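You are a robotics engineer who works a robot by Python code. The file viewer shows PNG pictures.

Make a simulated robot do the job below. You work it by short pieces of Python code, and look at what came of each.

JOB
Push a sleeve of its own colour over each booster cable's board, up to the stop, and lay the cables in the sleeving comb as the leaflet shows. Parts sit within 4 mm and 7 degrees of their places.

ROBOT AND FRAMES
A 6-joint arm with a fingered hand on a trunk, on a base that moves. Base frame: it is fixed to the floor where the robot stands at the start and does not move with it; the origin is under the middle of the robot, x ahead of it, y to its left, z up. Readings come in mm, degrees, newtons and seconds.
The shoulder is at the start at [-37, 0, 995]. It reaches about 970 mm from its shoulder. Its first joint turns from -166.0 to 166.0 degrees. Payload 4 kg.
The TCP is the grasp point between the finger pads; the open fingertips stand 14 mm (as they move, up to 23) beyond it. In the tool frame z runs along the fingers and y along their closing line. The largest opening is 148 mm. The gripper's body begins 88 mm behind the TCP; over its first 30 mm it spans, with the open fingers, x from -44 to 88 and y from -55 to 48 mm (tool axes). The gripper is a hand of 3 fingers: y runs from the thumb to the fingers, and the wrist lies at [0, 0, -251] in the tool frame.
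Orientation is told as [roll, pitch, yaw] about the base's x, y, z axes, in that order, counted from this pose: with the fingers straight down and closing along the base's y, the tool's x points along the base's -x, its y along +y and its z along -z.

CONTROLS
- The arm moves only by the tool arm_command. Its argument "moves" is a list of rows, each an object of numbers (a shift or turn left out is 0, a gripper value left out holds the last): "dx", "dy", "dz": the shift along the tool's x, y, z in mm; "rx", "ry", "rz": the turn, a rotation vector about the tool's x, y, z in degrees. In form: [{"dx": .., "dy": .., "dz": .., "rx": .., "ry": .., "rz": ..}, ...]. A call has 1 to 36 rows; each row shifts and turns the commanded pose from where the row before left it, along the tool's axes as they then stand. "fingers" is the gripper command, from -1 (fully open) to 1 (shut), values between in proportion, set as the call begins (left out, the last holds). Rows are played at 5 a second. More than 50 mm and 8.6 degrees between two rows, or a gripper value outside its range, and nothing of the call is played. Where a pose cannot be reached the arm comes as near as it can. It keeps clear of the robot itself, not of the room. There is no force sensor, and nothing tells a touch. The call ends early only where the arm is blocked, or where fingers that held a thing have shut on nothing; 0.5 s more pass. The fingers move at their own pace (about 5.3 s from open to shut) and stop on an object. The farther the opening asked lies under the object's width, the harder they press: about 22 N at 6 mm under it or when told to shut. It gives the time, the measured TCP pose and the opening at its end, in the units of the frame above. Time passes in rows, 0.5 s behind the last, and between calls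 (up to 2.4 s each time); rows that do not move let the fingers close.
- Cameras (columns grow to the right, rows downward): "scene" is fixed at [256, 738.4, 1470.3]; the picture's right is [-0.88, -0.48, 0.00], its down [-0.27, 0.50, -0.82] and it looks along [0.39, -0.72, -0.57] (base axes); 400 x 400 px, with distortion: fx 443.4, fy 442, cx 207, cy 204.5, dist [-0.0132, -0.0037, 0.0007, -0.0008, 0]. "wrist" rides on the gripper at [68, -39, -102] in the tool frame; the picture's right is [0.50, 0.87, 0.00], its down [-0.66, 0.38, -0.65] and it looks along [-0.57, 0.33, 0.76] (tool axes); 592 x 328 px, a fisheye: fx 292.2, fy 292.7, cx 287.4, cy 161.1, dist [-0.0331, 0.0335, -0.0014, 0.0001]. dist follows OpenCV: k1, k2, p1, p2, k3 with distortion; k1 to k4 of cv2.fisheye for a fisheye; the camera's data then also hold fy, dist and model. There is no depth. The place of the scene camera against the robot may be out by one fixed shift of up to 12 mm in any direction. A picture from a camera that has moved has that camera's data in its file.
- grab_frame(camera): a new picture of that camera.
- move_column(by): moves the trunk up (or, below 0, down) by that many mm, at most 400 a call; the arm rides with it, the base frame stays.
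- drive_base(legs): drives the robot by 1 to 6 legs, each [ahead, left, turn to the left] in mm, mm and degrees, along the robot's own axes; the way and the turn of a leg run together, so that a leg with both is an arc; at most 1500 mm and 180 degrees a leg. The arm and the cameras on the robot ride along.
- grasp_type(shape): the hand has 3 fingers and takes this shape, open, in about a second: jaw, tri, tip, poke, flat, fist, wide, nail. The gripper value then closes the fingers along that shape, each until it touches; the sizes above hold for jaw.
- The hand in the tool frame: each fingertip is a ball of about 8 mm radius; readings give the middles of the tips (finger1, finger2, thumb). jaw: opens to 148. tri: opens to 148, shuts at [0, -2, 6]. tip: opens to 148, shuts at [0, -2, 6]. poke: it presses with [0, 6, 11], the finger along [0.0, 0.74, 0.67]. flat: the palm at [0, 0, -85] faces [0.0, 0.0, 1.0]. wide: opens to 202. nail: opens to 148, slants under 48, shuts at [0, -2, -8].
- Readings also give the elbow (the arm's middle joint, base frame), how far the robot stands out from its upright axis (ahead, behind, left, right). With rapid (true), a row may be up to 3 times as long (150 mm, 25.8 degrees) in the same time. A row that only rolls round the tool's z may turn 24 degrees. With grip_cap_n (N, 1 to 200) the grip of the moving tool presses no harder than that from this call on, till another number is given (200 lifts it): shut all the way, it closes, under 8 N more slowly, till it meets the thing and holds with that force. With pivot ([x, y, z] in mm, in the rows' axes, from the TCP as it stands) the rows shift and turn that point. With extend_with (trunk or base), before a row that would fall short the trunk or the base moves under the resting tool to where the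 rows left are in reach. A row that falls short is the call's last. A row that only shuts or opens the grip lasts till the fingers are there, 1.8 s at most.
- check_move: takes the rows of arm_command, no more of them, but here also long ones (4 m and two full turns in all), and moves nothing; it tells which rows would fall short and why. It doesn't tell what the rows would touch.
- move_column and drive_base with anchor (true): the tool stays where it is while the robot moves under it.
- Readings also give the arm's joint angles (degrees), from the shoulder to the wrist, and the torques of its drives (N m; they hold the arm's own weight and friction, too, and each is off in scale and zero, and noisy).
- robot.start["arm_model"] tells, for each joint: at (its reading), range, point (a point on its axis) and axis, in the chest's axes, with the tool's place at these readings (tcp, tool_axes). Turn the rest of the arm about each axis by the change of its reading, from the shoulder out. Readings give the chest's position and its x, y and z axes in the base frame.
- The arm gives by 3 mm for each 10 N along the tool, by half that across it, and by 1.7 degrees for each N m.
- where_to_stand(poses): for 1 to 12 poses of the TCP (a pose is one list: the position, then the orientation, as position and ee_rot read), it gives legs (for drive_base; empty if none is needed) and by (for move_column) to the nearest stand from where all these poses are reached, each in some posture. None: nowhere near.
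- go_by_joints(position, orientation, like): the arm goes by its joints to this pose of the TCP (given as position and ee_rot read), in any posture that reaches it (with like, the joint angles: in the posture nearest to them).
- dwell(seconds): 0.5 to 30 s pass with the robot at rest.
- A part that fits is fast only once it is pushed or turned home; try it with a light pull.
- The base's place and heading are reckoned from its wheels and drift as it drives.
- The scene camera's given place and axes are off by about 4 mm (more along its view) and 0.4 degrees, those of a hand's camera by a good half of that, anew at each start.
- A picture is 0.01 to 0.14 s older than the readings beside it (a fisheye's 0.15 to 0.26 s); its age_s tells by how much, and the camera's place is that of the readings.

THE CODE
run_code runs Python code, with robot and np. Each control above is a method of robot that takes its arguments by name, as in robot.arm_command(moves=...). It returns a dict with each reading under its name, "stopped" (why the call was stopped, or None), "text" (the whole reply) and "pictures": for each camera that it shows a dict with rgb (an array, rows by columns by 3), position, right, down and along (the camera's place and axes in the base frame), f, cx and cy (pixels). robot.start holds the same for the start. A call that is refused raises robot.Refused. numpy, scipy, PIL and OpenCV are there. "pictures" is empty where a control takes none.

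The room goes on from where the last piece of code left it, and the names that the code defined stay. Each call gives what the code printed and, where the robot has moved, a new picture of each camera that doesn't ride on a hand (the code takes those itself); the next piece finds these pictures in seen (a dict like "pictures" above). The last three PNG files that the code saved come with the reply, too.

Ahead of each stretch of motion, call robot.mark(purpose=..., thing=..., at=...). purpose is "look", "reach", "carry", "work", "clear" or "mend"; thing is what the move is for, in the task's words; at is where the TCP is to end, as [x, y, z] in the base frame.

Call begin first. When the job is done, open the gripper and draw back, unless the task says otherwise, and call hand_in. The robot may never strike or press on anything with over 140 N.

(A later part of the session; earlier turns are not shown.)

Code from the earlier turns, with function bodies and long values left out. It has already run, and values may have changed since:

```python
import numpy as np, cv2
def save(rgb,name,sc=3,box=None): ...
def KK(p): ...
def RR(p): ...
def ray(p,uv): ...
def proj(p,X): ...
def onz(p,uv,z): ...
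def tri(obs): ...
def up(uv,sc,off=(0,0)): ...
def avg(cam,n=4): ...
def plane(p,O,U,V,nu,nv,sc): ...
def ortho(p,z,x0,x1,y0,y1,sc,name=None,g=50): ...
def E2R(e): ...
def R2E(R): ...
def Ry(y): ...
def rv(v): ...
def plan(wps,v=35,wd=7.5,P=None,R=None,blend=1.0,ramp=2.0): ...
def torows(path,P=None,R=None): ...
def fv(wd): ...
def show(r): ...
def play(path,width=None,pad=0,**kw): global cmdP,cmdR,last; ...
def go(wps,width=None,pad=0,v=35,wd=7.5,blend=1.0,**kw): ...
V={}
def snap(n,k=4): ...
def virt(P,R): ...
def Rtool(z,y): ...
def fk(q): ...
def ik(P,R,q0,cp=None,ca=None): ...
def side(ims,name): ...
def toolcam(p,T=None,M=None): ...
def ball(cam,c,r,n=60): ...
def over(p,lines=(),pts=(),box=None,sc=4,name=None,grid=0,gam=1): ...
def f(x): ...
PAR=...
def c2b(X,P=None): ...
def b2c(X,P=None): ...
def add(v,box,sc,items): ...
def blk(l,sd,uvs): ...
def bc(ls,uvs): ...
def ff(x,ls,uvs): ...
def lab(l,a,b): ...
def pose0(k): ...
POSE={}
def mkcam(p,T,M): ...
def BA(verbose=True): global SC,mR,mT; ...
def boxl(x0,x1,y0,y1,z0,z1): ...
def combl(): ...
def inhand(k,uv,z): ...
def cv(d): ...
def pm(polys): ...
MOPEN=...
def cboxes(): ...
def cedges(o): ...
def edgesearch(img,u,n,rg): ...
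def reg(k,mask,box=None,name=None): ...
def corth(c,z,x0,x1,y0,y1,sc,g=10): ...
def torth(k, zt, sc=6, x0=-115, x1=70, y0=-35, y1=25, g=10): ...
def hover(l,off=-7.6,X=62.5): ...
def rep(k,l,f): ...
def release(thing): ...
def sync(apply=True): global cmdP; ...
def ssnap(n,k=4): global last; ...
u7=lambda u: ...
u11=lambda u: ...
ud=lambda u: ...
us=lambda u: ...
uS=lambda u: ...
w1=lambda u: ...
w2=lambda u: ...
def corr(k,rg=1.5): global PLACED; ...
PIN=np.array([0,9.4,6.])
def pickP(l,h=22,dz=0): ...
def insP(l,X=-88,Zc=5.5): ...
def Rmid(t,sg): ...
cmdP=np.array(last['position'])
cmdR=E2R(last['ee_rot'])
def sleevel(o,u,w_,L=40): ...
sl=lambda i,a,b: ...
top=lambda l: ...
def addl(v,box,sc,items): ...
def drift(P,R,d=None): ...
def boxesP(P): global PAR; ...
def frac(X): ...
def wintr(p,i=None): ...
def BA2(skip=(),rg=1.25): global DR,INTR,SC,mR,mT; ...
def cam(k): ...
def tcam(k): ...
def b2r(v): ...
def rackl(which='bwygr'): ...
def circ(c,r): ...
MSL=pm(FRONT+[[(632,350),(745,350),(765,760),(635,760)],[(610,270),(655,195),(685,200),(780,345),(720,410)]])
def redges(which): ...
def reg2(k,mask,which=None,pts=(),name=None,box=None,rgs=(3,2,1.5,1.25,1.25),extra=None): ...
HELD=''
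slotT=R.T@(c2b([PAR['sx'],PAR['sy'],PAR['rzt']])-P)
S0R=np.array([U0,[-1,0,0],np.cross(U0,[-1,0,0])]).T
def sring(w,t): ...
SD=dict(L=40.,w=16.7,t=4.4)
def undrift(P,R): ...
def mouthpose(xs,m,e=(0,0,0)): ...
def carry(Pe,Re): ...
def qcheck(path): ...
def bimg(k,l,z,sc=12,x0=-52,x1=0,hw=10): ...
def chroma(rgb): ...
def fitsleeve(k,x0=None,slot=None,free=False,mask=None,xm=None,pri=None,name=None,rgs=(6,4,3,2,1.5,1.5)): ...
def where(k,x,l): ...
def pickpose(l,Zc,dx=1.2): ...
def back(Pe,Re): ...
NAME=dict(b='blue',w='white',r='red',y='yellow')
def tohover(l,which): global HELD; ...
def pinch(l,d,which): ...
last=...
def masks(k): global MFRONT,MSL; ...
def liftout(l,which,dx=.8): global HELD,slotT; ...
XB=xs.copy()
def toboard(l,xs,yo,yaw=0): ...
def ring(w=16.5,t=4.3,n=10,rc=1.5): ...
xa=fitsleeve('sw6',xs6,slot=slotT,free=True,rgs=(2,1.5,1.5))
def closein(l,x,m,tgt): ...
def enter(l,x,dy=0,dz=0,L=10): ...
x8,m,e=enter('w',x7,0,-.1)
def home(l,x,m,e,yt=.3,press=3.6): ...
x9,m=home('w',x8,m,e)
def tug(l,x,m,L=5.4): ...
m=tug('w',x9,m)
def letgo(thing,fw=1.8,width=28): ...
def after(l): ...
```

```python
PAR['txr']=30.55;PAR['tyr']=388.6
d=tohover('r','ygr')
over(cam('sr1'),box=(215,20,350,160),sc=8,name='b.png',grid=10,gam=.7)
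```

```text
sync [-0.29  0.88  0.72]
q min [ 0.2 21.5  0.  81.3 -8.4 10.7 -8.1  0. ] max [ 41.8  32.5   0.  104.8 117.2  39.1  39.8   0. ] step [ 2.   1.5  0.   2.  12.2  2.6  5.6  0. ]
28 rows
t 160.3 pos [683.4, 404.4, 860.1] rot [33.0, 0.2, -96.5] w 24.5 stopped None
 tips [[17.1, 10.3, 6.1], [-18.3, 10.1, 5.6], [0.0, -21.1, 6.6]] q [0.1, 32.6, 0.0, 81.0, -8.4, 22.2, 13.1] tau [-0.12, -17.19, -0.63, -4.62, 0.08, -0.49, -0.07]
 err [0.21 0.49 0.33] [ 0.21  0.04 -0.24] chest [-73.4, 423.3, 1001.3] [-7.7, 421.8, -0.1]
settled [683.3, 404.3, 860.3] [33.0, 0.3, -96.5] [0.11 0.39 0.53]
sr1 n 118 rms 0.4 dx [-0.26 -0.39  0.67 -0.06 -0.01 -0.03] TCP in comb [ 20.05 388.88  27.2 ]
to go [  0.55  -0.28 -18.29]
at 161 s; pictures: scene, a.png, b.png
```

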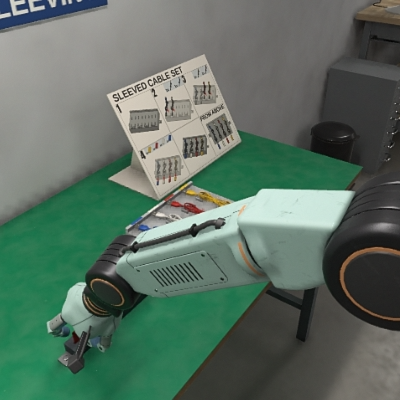

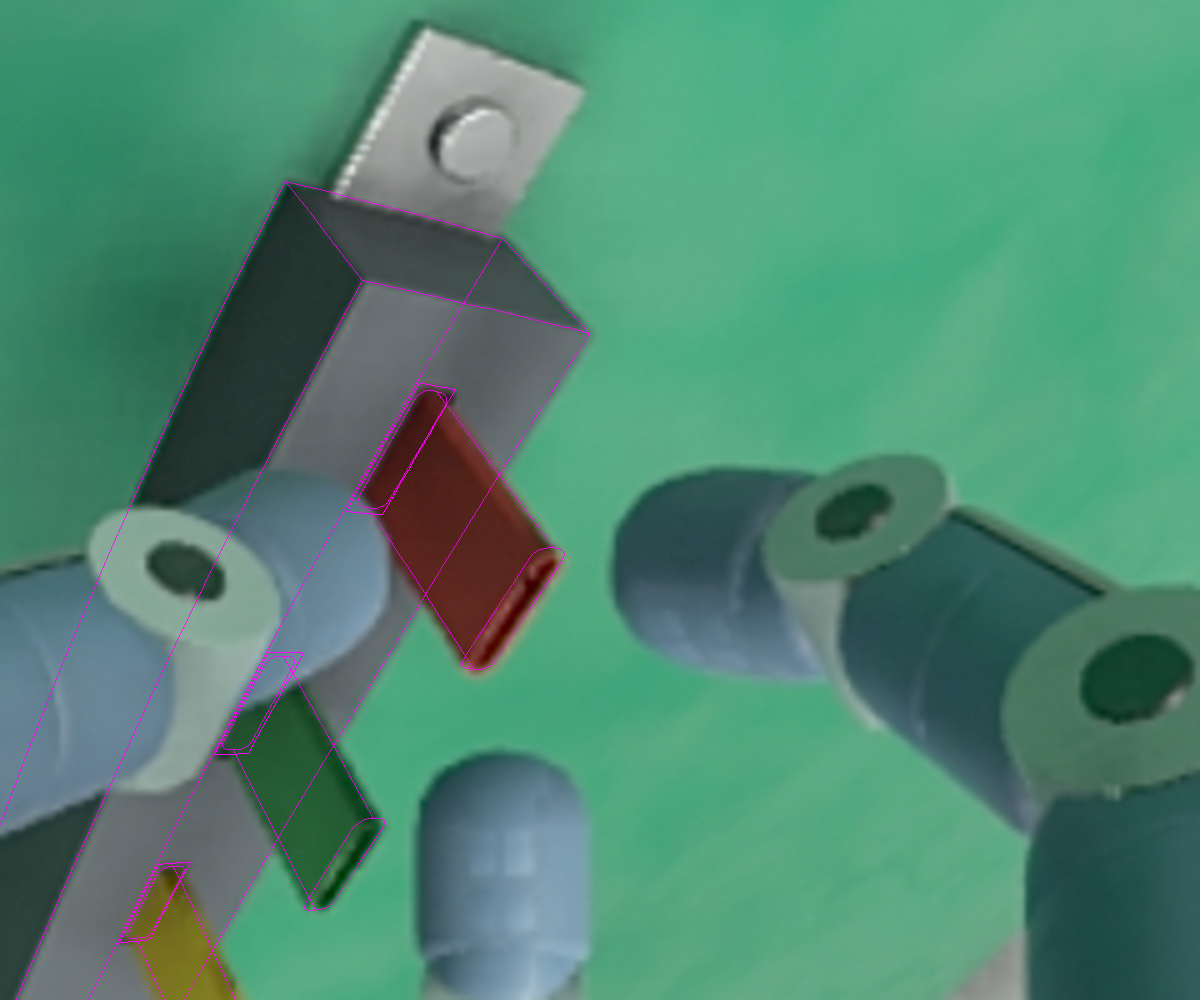

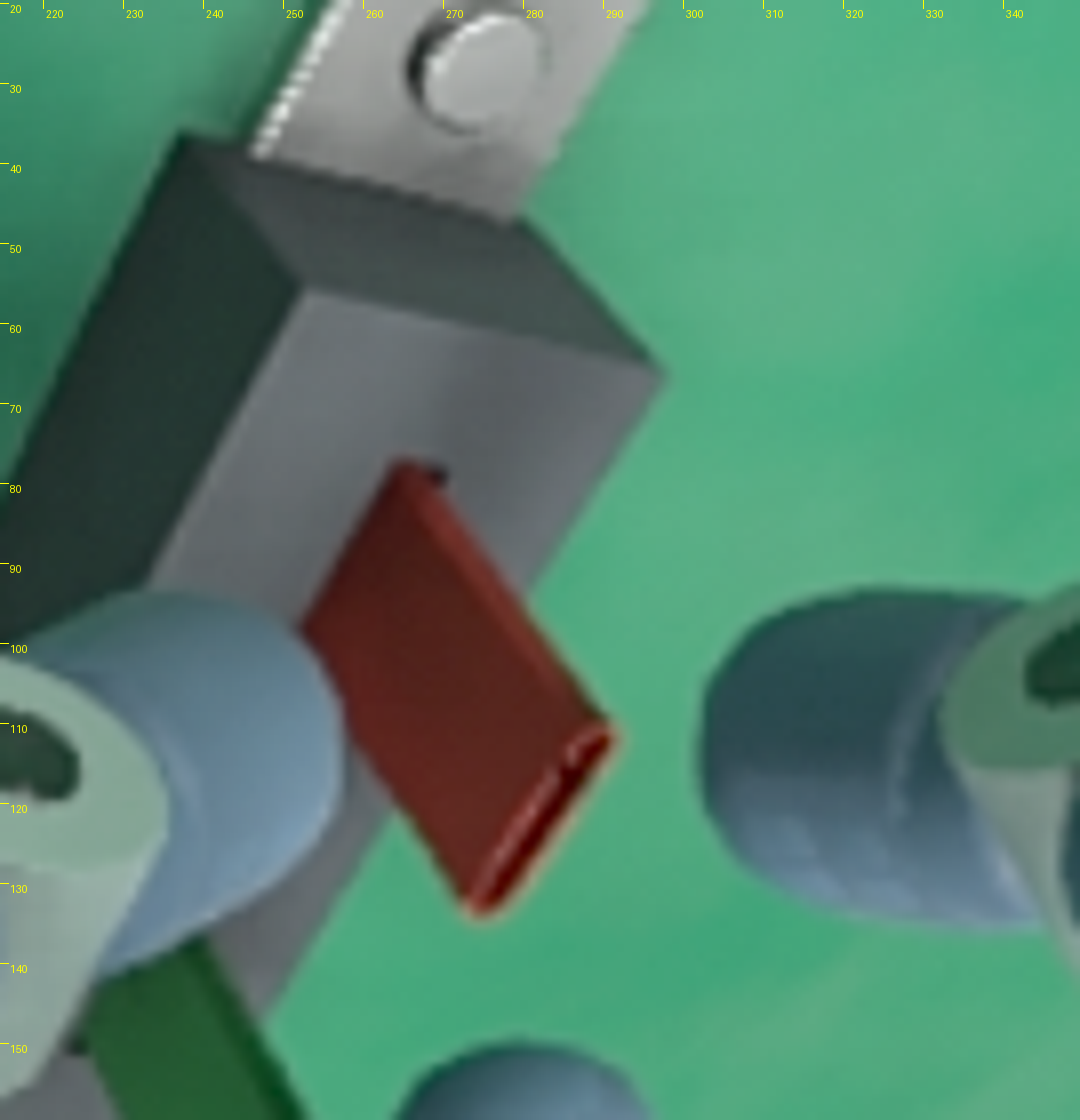

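```python
def pinch(l,d,which,width=8):
    P0=cmdP.copy();go([(P0+b2r([d[0],d[1],-4]),cmdR),(P0+b2r(d),cmdR)],v=6,blend=.5)
    k='s'+l;snap(k+'2');reg2(k+'2',MOPEN|MSL,which);P,R=POSE[k+'2'];e=b2c(P+R@PIN)-[PAR['tx'+l],PAR['ty'+l],9];print('pinch off',e)
    if abs(e[0]-.6)<1.6 and abs(e[1])<1.3 and abs(e[2])<2.2:
        play([],width=width,pad=1,grip_cap_n=8)
    ssnap(k+'3');print(last['fingertips'],last['gripper_width'])
    side([over(cam(q),box=(230,70,340,190),sc=7,grid=10,gam=.7) for q in(k+'2',k+'3')],'a.png')
pinch('r',d+[-.3,0,0],'ygr')
```

```text
5 rows
t 162.3 pos [683.3, 405.1, 841.5] rot [33.2, 0.2, -96.4] w 24.5 stopped None
 tips [[17.1, 10.3, 6.1], [-16.8, 8.7, 6.3], [0.0, -21.1, 6.6]] q [0.1, 34.1, 0.0, 81.7, -9.2, 20.0, 14.0] tau [0.22, -16.81, -0.71, -4.43, -0.02, -0.34, 0.07]
 err [-0.12  1.5   0.02] [ 0.19 -0.15 -0.14] chest [-73.4, 423.3, 1001.3] [-7.7, 421.8, -0.1]
sr2 n 95 rms 0.28 dx [-0.5  -0.4   0.61 -0.02 -0.01 -0.05] TCP in comb [ 20.2  389.01   8.32]
pinch off [ 0.8   0.42 -0.56]
1 rows
t 167.5 pos [681.7, 404.0, 841.6] rot [32.9, 0.2, -96.5] w 17.3 stopped None
 tips [[13.9, 7.3, 5.3], [-14.7, 5.8, 5.9], [0.0, -13.8, 4.8]] q [0.2, 34.1, 0.0, 81.7, -9.0, 20.2, 13.8] tau [-0.2, -17.77, -0.46, -5.91, 0.03, -0.91, -0.03]
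 err [-1.72  0.4   0.12] [ 0.23  0.14 -0.24] chest [-73.6, 423.3, 1001.3] [-7.7, 421.8, -0.1]
settled [681.6, 404.0, 841.6] [32.9, 0.2, -96.5] [-1.82  0.4   0.12]
[[14.1, 7.5, 5.8], [-14.7, 5.8, 5.9], [0.0, -13.8, 4.8]] 17.4
at 169 s; pictures: scene, a.png
```

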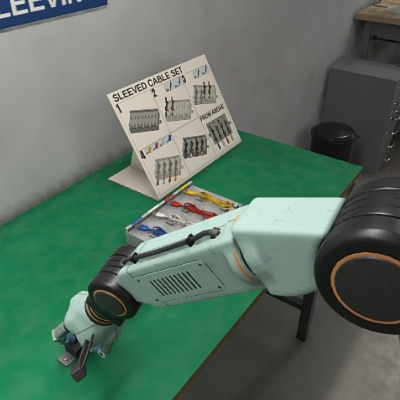

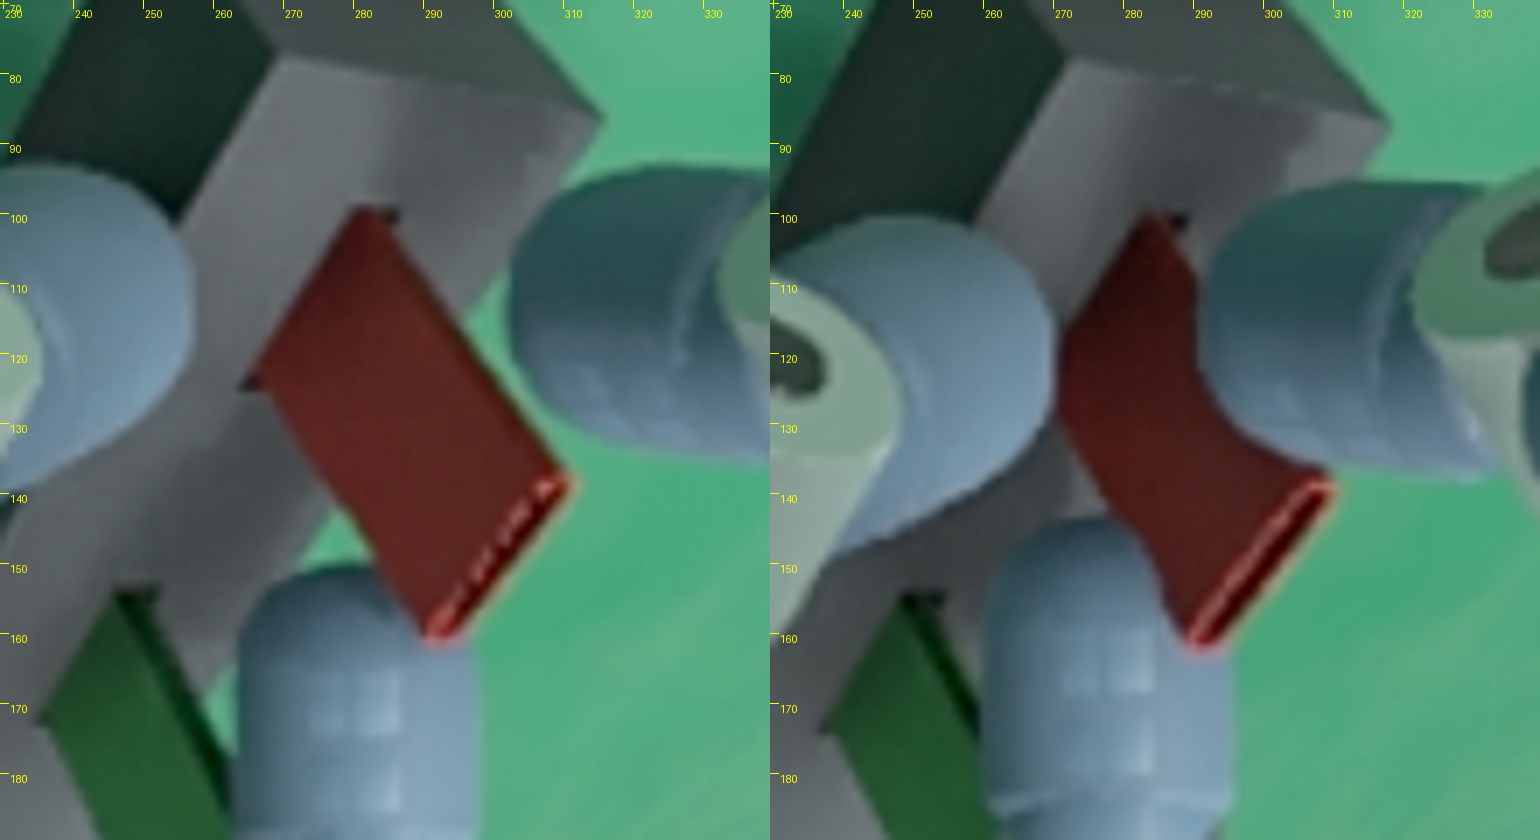

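```python
print(last['joint torques']);sync(False)
def lift1(l,which,dx=.8):
    global HELD,slotT
    k='s'+l;robot.mark(purpose='carry',thing=NAME[l]+' sleeve',at=insP(l).round().tolist());P0=cmdP.copy()
    play([(P0+b2r([dx*.6,0,.5]),cmdR),(P0+b2r([dx,0,3]),cmdR),(P0+b2r([dx,0,7]),cmdR)])
    ssnap(k+'4');masks(k+'4');HELD=l;reg2(k+'4',MSL,which);P,R=POSE[k+'4'];i='bwygr'.index(l)
    slotT=R.T@(c2b([PAR['sx']-PAR['ryaw']*.01745*40*i,PAR['sy']+i*PAR['sp'],PAR['rzt']])-P);print('slot',slotT,last['fingertips'],last['gripper_width'],last['joint torques'])
    side([over(cam(q),box=(230,70,340,190),sc=7,grid=10,gam=.7) for q in(k+'3',k+'4')],'a.png')
lift1('r','yg',.3)
```

```text
[-0.33, -17.38, -0.89, -5.58, 0.01, -0.97, 0.02]
sync [-0.91  0.91  0.55]
3 rows
t 172.2 pos [683.9, 403.9, 849.7] rot [33.3, 0.3, -96.4] w 16.3 stopped None
 tips [[13.3, 4.4, 5.1], [-13.6, 2.9, 5.2], [-0.2, -8.6, 2.6]] q [0.2, 33.5, 0.0, 81.5, -8.8, 20.8, 13.5] tau [0.12, -16.99, -0.69, -4.63, -0.01, -0.34, 0.0]
 err [0.19 0.33 1.22] [ 0.28 -0.26 -0.14] chest [-73.2, 423.3, 1001.3] [-7.7, 421.8, -0.1]
settled [684.0, 403.8, 849.6] [33.1, 0.4, -96.5] [0.29 0.23 1.12]
sr4 n 110 rms 0.3 dx [-0.88 -0.   -0.43 -0.02 -0.01 -0.03] TCP in comb [ 20.56 388.44  15.43]
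slot [-0.05 -6.82 28.87] [[13.3, 4.4, 5.1], [-14.0, 3.7, 5.0], [-0.2, -8.6, 2.6]] 15.9 [-0.3, -16.71, -0.75, -4.47, 0.0, -0.34, -0.04]
at 174 s; pictures: scene, a.png
```

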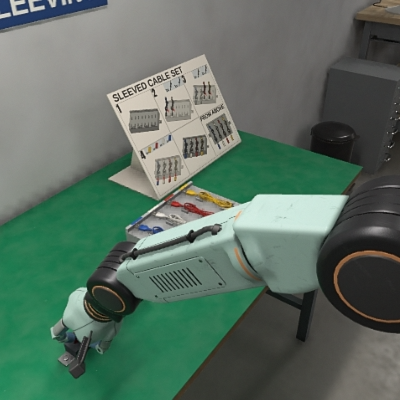

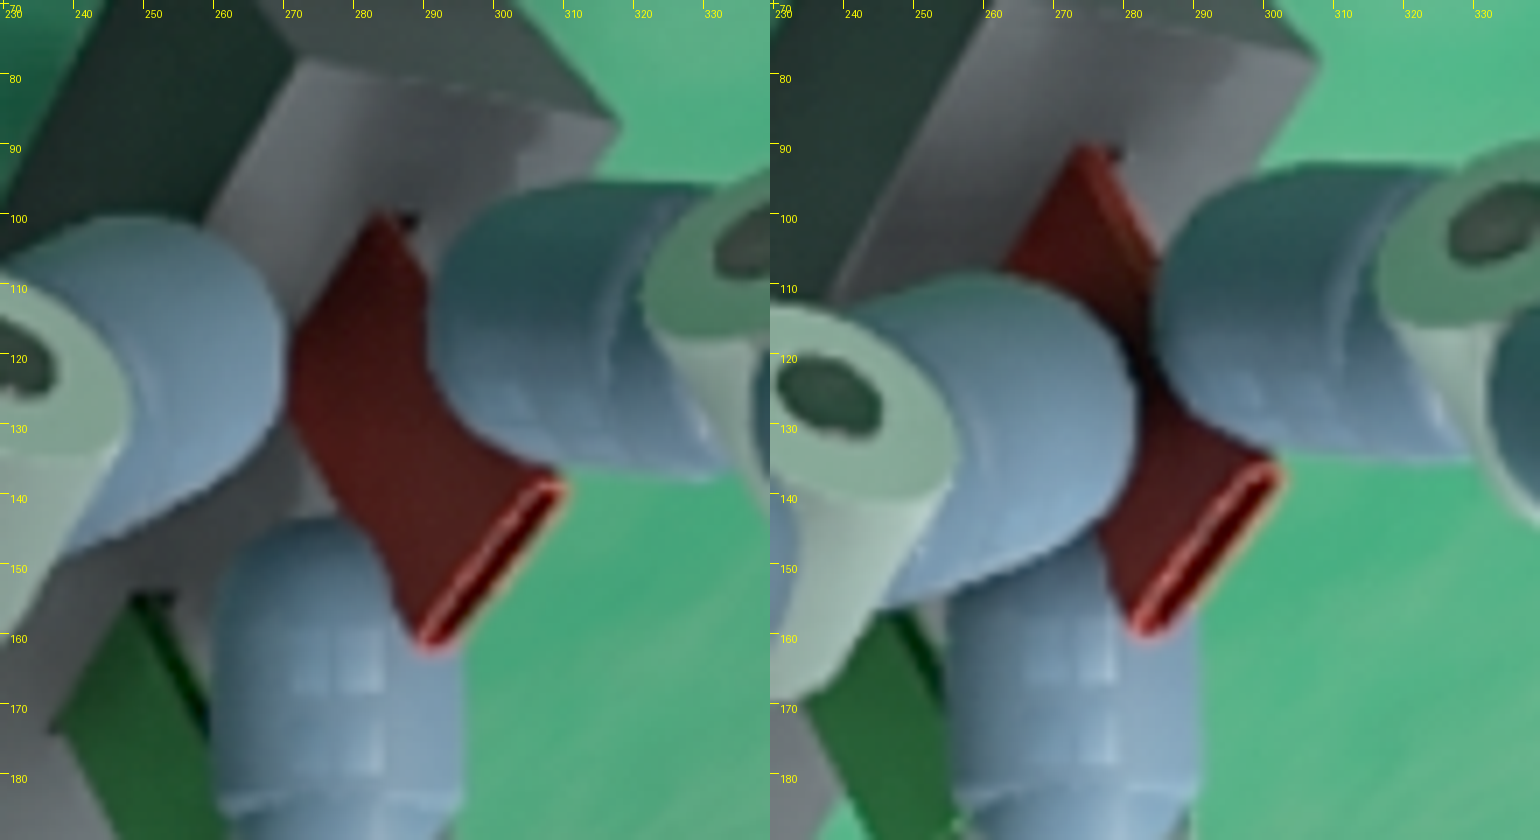

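```python
go([(cmdP+[0,0,23],cmdR)],v=8)
snap('sr5');masks('sr5');x0=XB.copy();x0[:3]+=[.5,-.8,.3];x0[4]+=1;x0[6:]=list(SD.values())
xs=fitsleeve('sr5',x0,slot=slotT,rgs=(4,3,2,1.5,1.5),name='c.png')
if np.abs(xs[3:6]-XB[3:6]).max()<5 and last['gripper_width']>9: xs6,m,e=toboard('r',xs,.6)
```

```text
5 rows
t 176.9 pos [684.1, 404.8, 871.9] rot [33.1, 0.4, -96.5] w 15.9 stopped None
 tips [[14.0, 2.7, 5.4], [-14.0, 3.7, 5.0], [-0.2, -8.6, 2.6]] q [0.1, 31.8, 0.0, 80.5, -7.9, 23.5, 12.5] tau [-0.3, -16.75, -0.7, -5.08, 0.04, -0.42, -0.01]
 err [0.39 1.23 0.42] [ 0.4  -0.08 -0.24] chest [-73.4, 423.3, 1001.3] [-7.7, 421.8, -0.1]
sr5 sleeve n 102 rms 0.27 x [-1.81  8.36  1.05 -0.92  0.86 -0.34 40.4  16.4   4.2 ] mouth [ -1.56 -13.14  35.26]
sync [-0.11  1.02  0.88]
[518.92  -0.03 850.39] [-57.93  -0.91  84.04]
q min [  0.9  20.6   0.   82.1  -6.8  11.2 -12.    0. ] max [ 49.1  37.6   0.  106.1 108.3  43.6  48.5   0. ] step [ 2.3  1.7  0.   3.1 14.4  2.5  7.9  0. ]
28 rows
t 184.3 pos [516.8, 0.1, 848.5] rot [-57.6, -0.9, 83.8] w 15.9 stopped None
 tips [[14.0, 2.7, 5.4], [-14.0, 3.7, 5.0], [-0.2, -8.6, 2.6]] q [48.9, 37.6, 0.0, 96.9, 108.4, 43.2, 48.7] tau [2.52, -15.52, -0.76, -4.14, 0.33, 0.42, -0.13]
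 err [-2.12  0.13 -1.89] [ 0.02  0.33 -0.24] chest [-73.5, 423.4, 1001.3] [-7.7, 421.8, -0.1]
settled [516.9, 0.3, 848.2] [-57.7, -0.8, 84.0] [-2.02  0.33 -2.19]
sr6 n 145 rms 0.5 dx [-0.92  1.09  0.11  0.02 -0.13  0.03] TCP in comb [-99.35 -30.52  14.83]
sr6 sleeve n 103 rms 0.27 x [-1.64  7.83  0.94 -0.77  1.56  0.17 40.4  16.4   4.2 ] mouth [ -1.75 -13.24  35.41]
sr6 mouth in lane [-62.54   1.41   7.16] turn [-0.04  0.11  0.16]
sr6 mouth in lane [-62.36   1.6    7.16] turn [0.1  0.81 0.68]
at 186 s; pictures: scene, c.png, a.png, b.png
```

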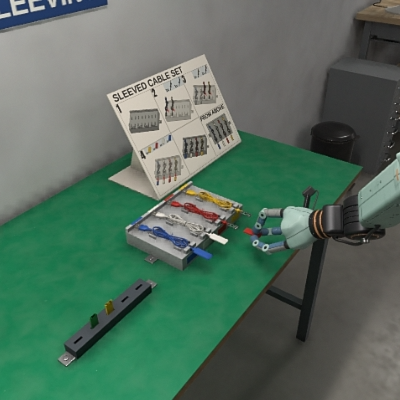

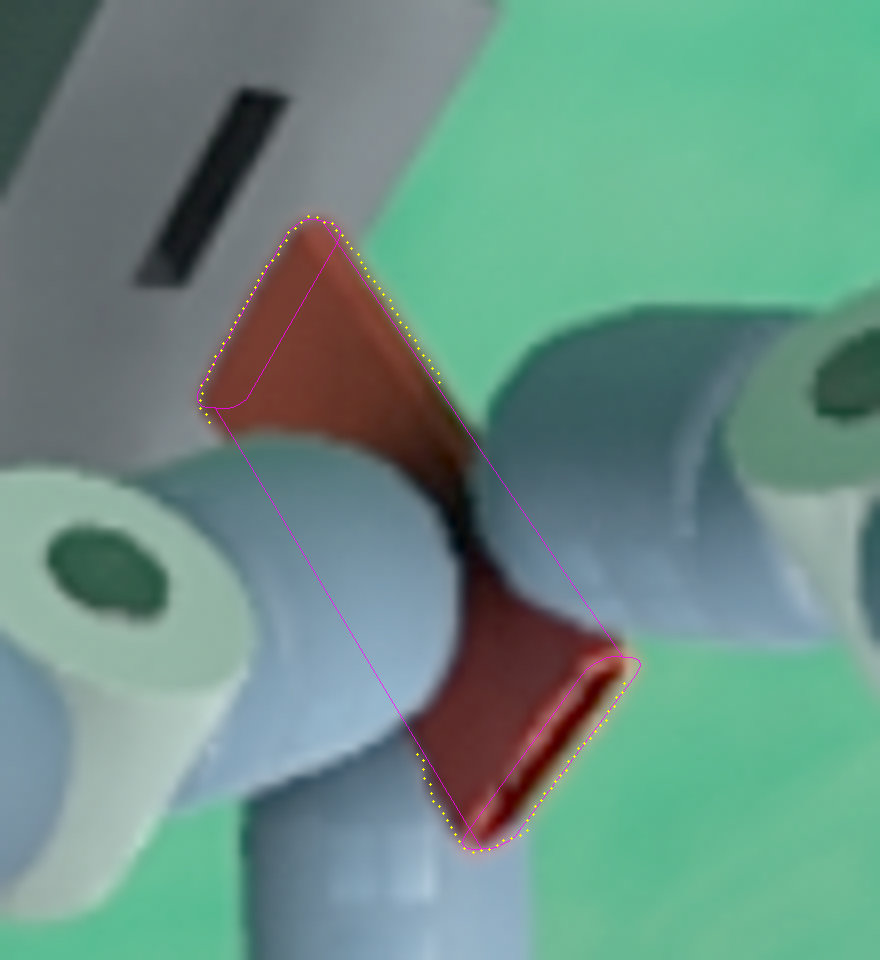

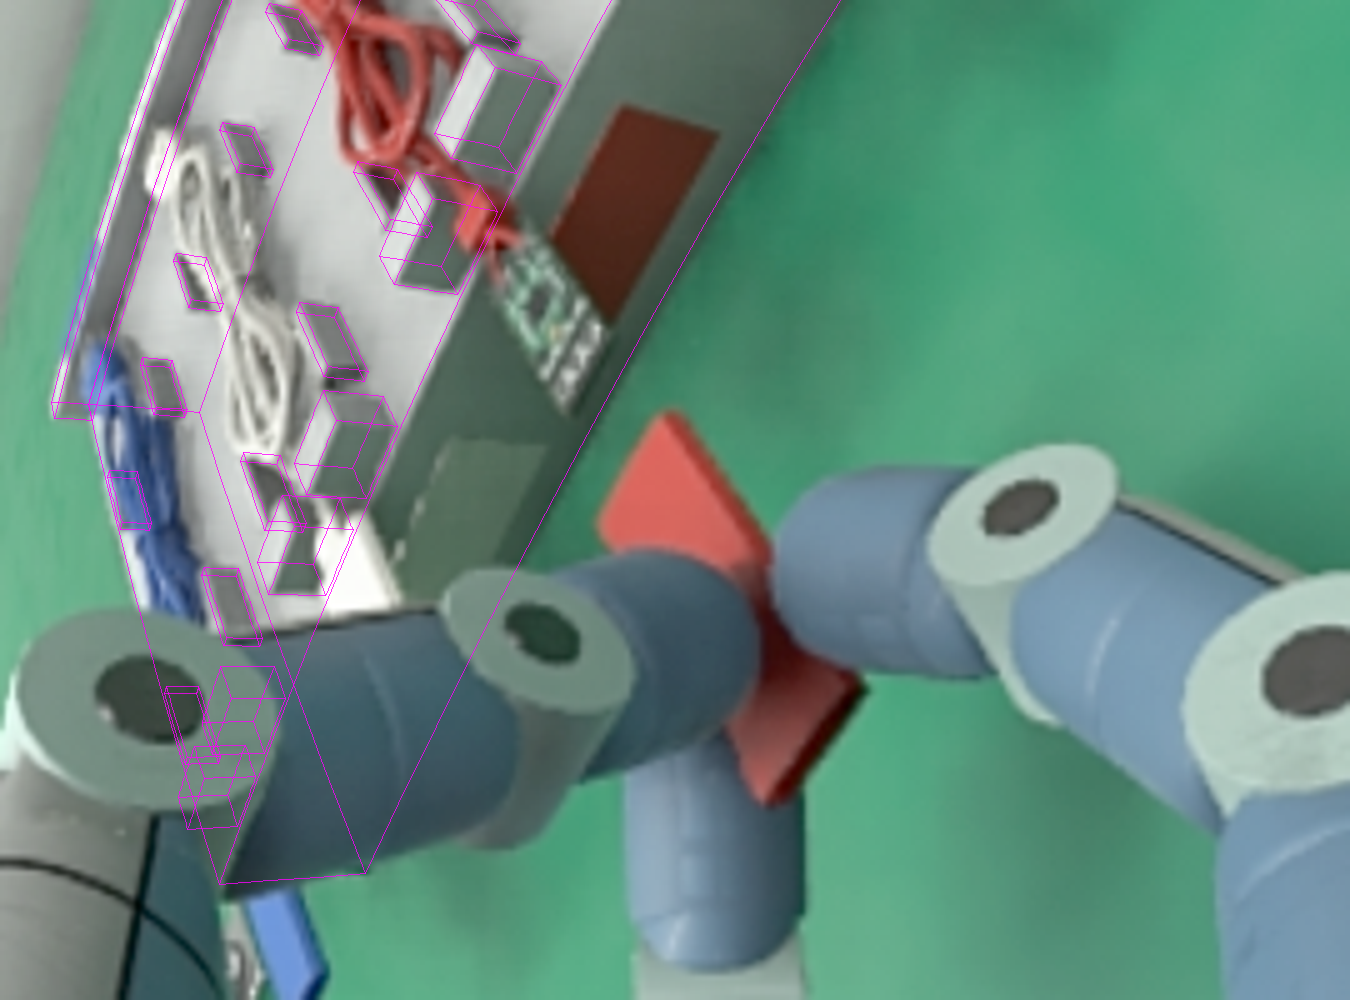

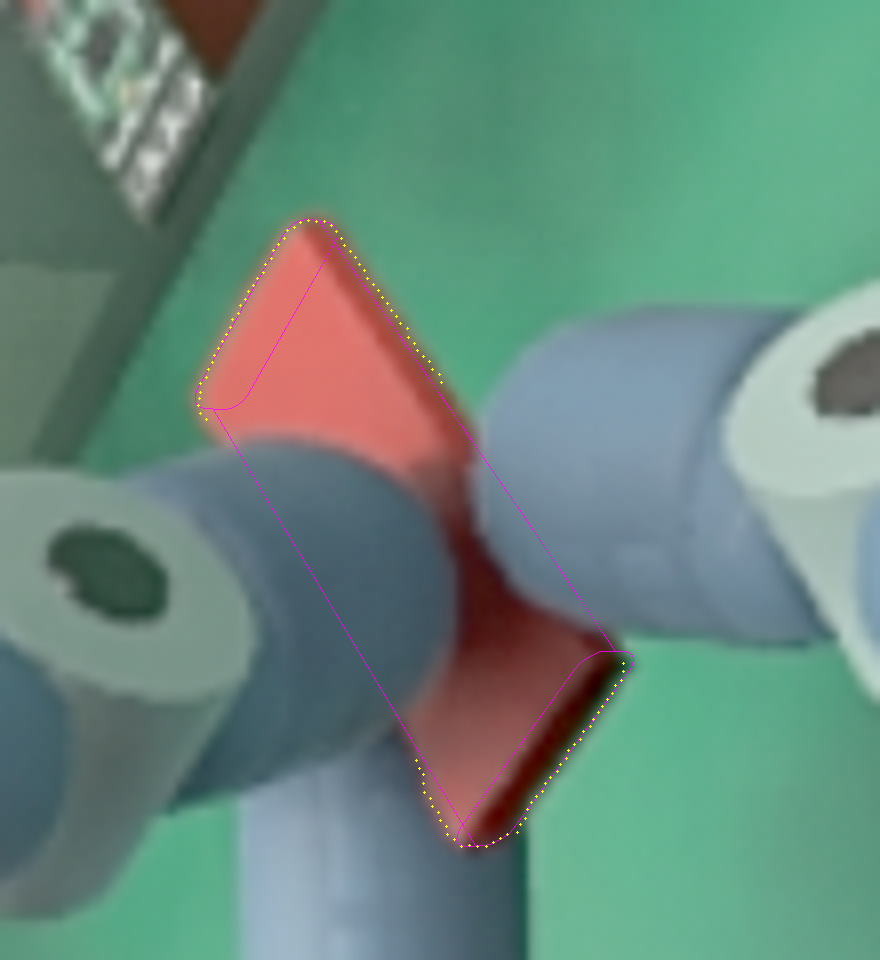

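```python
for k,l,x in(('sb6','b',XB),('sw6','w',xa),('sr6','r',xs6)):
    masks(k);x=x.copy();where(k,x,l)
    for fr_ in(False,True):
        x[6:]=list(SD.values());y=fitsleeve(k,x,xm=-.5,free=fr_,rgs=(2,1.5,1.5));where(k,y,l)
    print('   tips in sleeve',[(S0R@rv(y[3:6])).T@(t-y[:3]) for t in V[k]['tips'][:2]])
xr=y
```

```text
sb6 mouth in lane [-66.27   1.74  13.43] turn [ 0.93 -0.07 -0.98]
sb6 sleeve n 98 rms 0.36 x [-0.87  8.62  1.26 -0.52  2.45  2.27 40.4  16.4   4.2 ] mouth [ -2.46 -11.89  36.03]
sb6 mouth in lane [-66.47   2.15  13.48] turn [0.54 0.11 0.08]
sb6 sleeve n 96 rms 0.34 x [-0.59  8.43  0.65 -0.23  2.16  1.57 40.23 15.98  3.88] mouth [ -1.69 -12.18  35.19]
sb6 mouth in lane [-67.07   1.38  14.15] turn [ 0.84 -0.18 -0.62]
   tips in sleeve [array([  5.91, -14.06,   1.81]), array([ 4.89, 14.47,  1.84])]
sw6 mouth in lane [-59.91   2.3    7.96] turn [-2.13  0.72  1.29]
sw6 sleeve n 100 rms 0.25 x [-0.19  6.66  1.36  0.46  3.18 -0.4  40.4  16.4   4.2 ] mouth [  0.08 -13.43  36.41]
sw6 mouth in lane [-60.93   1.64   8.84] turn [-1.96  0.55  1.  ]
sw6 sleeve n 100 rms 0.22 x [-0.45  6.83  1.74  0.01  3.12 -0.43 40.54 16.54  4.2 ] mouth [ -0.14 -13.37  36.88]
sw6 mouth in lane [-60.56   1.87   8.54] turn [-2.41  0.49  0.96]
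   tips in sleeve [array([  5.65, -14.6 ,   0.89]), array([ 5.99, 14.7 ,  0.45])]
sr6 mouth in lane [-62.36   1.6    7.16] turn [0.1  0.81 0.68]
sr6 sleeve n 104 rms 0.28 x [-0.67  7.22 -0.44 -0.51  2.26  0.9  40.4  16.4   4.2 ] mouth [ -1.3  -13.42  34.29]
sr6 mouth in lane [-63.21   1.13   7.91] turn [0.35 1.51 1.43]
sr6 sleeve n 105 rms 0.29 x [-0.56  7.05 -0.8  -0.55  2.38  0.6  40.3  16.11  4.25] mouth [ -0.98 -13.47  33.89]
sr6 mouth in lane [-63.52   0.8    8.16] turn [0.32 1.63 1.13]
   tips in sleeve [array([  7.4 , -14.64,   0.45]), array([ 6.83, 13.37,  0.06])]
at 186 s; pictures: none, as the robot has not moved
```

```python
xr[6:]=list(SD.values());xr=fitsleeve('sr6',xr,xm=-.85,rgs=(2,1.5));m,e=where('sr6',xr,'r')
def closein(l,x,m,e,tgt,xm):
    k='s'+l+'7';d=np.array(tgt)-m;M=S0R@rv(x[3:6]);piv=x[:3]+x[6]*M[:,0];R=rv(b2r(-.8*e))@cmdR;P0=cmdP+cmdR@piv-R@piv
    go([(P0+b2r([d[0]*.4,d[1],d[2]]),R),(P0+b2r(d),R)],v=4,blend=.5)
    ssnap(k);reg2(k,MSL);x7=fitsleeve(k,x,xm=xm,pri=(x,[.3,.5,.5,1,3,1]),rgs=(2,1.5),name='b.png');where(k,x,l);m,e=where(k,x7,l);return x7,m
x7,m=closein('r',xr,m,e,[-47,1.1,5.9],-.85)
side([bimg(k,'r',6,x0=-60) for k in('r6','sw11','sr7')]+[bimg('sw7','w',6,x0=-60)],'c.png')
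```

```text
sr6 sleeve n 103 rms 0.27 x [-0.98  7.39 -0.1  -0.67  2.06  0.59 40.4  16.4   4.2 ] mouth [ -1.39 -13.38  34.55]
sr6 mouth in lane [-63.01   1.22   7.74] turn [0.2  1.31 1.11]
6 rows
t 189.2 pos [534.6, 0.1, 847.7] rot [-58.8, -0.7, 83.2] w 15.9 stopped None
 tips [[14.0, 2.7, 5.4], [-14.0, 3.7, 5.0], [-0.2, -8.6, 2.6]] q [47.6, 38.8, 0.0, 95.2, 111.1, 42.4, 47.6] tau [2.35, -16.18, -0.97, -4.08, 0.46, 0.41, -0.09]
 err [-0.13  1.47 -0.21] [-0.03  0.18  0.03] chest [-73.4, 423.3, 1001.3] [-7.7, 421.8, -0.1]
settled [534.5, 0.1, 847.7] [-58.8, -0.7, 83.2] [-0.23  1.47 -0.21]
sr7 n 174 rms 0.45 dx [-0.89  0.41 -0.07  0.03 -0.05  0.01] TCP in comb [-82.94 -29.38  13.  ]
sr7 sleeve n 103 rms 0.3 x [-0.95  7.4  -0.06 -0.5   1.96  0.66 40.4  16.4   4.2 ] mouth [ -1.41 -13.42  34.56]
sr7 mouth in lane [-46.45   1.83   6.55] turn [0.07 0.28 0.29]
sr7 mouth in lane [-46.42   1.84   6.59] turn [0.24 0.17 0.36]
at 191 s; pictures: scene, b.png, c.png
```

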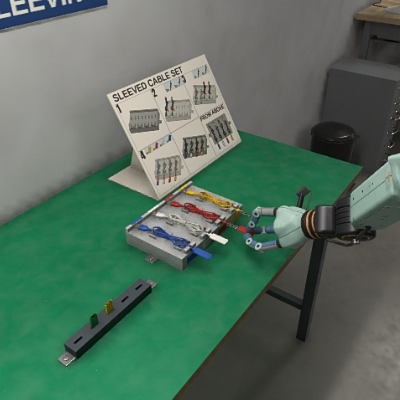

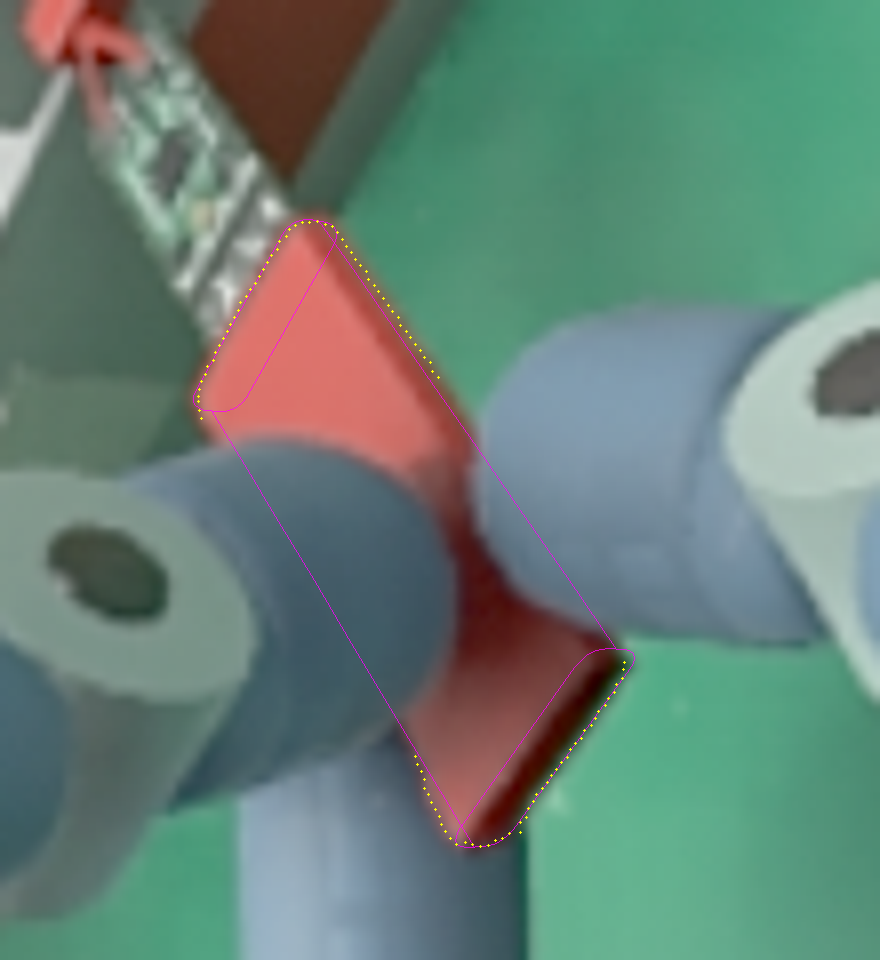

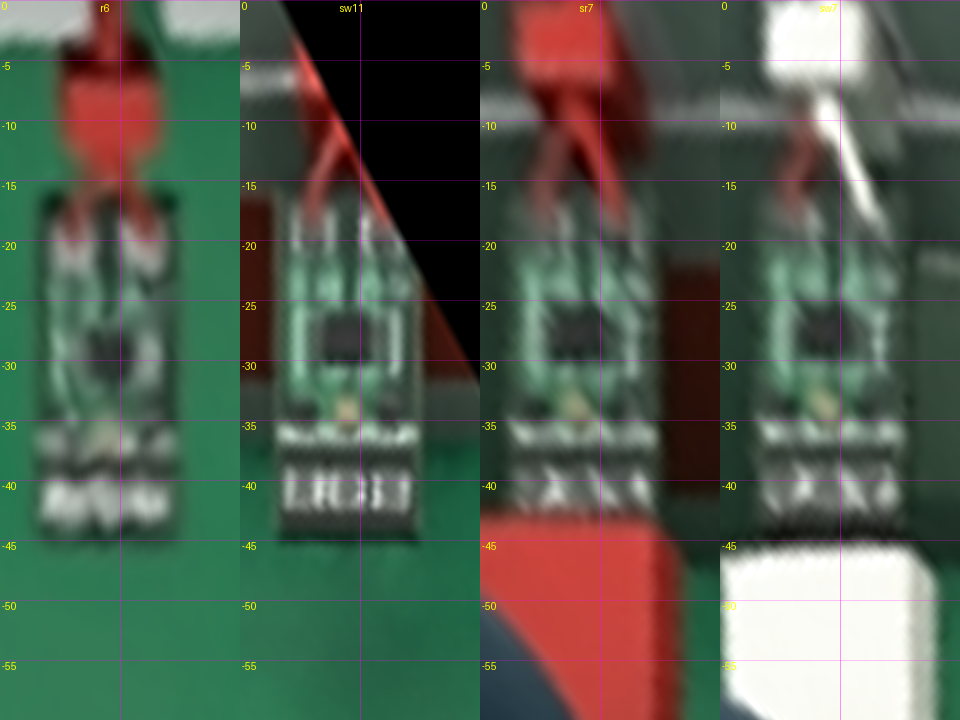

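```python
import inspect
x8,m,e=enter('r',x7,dy=-.5,dz=-.4)
```

```text
5 rows
t 192.1 pos [542.2, -3.8, 847.5] rot [-58.7, -0.8, 83.1] w 16.3 stopped None
 tips [[13.9, 4.9, 5.3], [-14.0, 3.7, 5.0], [-0.2, -8.6, 2.6]] q [47.2, 39.5, 0.0, 93.5, 110.3, 41.7, 49.0] tau [-0.26, -17.58, -0.6, -5.16, 0.83, 0.84, -0.1]
 err [-2.41 -0.8  -0.02] [ 0.08  0.26 -0.07] chest [-73.9, 422.3, 1001.3] [-7.8, 421.8, -0.1]
settled [542.2, -3.7, 847.5] [-58.7, -0.8, 83.1] [-2.41 -0.7  -0.02]
sr8 n 168 rms 0.45 dx [-1.74  0.71 -0.04  0.02 -0.03  0.03] TCP in comb [-76.41 -31.61  12.99]
sr8 sleeve n 69 rms 0.32 x [-0.87  8.78 -0.96 -0.71  2.08  1.61 40.4  16.4   4.2 ] mouth [ -2.   -11.96  33.69]
sr8 mouth in lane [-41.41   0.17   5.69] turn [0.09 0.45 1.2 ]
at 193 s; pictures: scene, b.png, c.png
```

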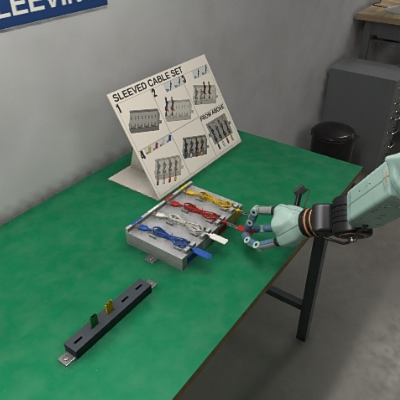

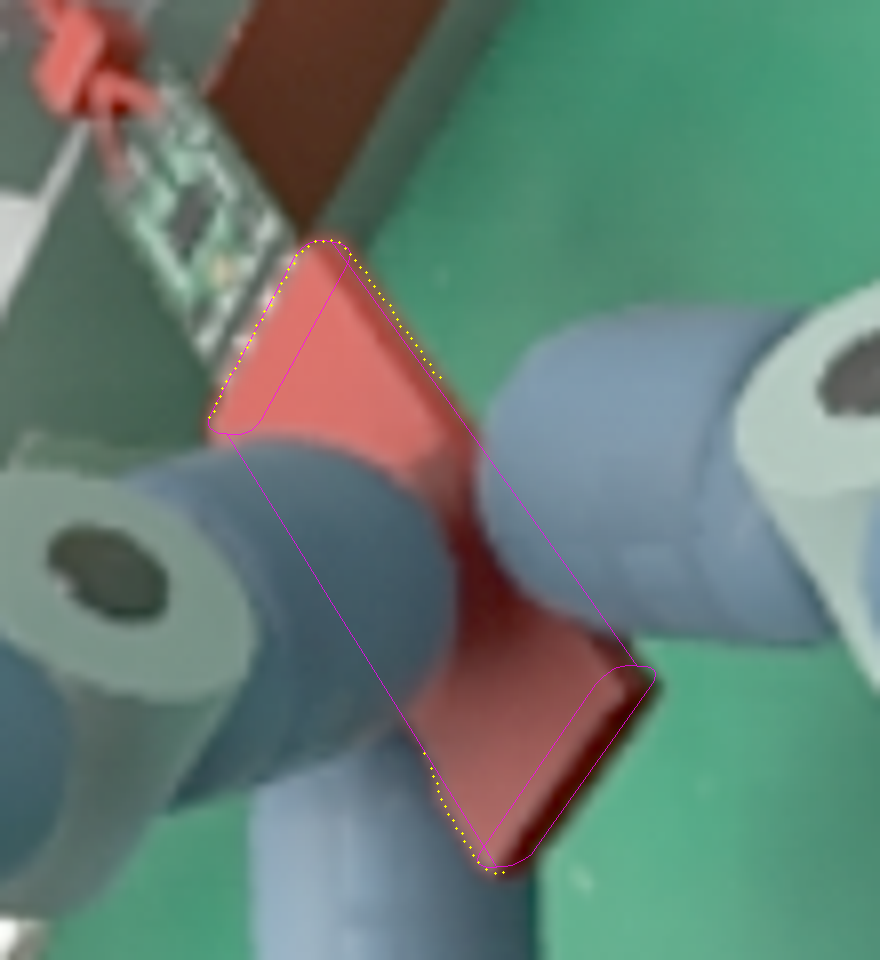

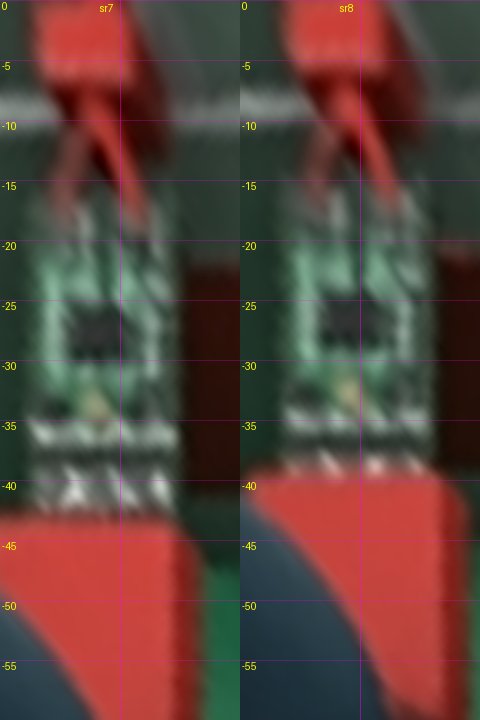

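```python
print([k for k in POSE if k.startswith('s')])
side([bimg(q,l,6,x0=-60) for q,l in(('sw7','w'),('sw8','w'),('sr6','r'),('sr7','r'),('sr8','r'))],'c.png')
side([over(cam(q),box=(215,60,305,150),sc=8,grid=10,gam=.7) for q in('sr7','sr8')],'a.png')
side([over(cam(q),box=(215,60,305,150),sc=8,grid=10,gam=.7) for q in('sw7','sw8')],'b.png')
```

```text
['start', 's0', 'sb1', 'sb2', 'sb4', 'sb5', 'sb6', 'sb7', 'sb8', 'sb9', 'sb10', 'sb11', 'sb12', 'sb13', 'sb14', 'sw1', 'sw2', 'sw4', 'sw6', 'sw7', 'sw8', 'sw9', 'sw10', 'sw11', 'sr1', 'sr2', 'sr4', 'sr6', 'sr7', 'sr8']
at 193 s; pictures: c.png, a.png, b.png
```

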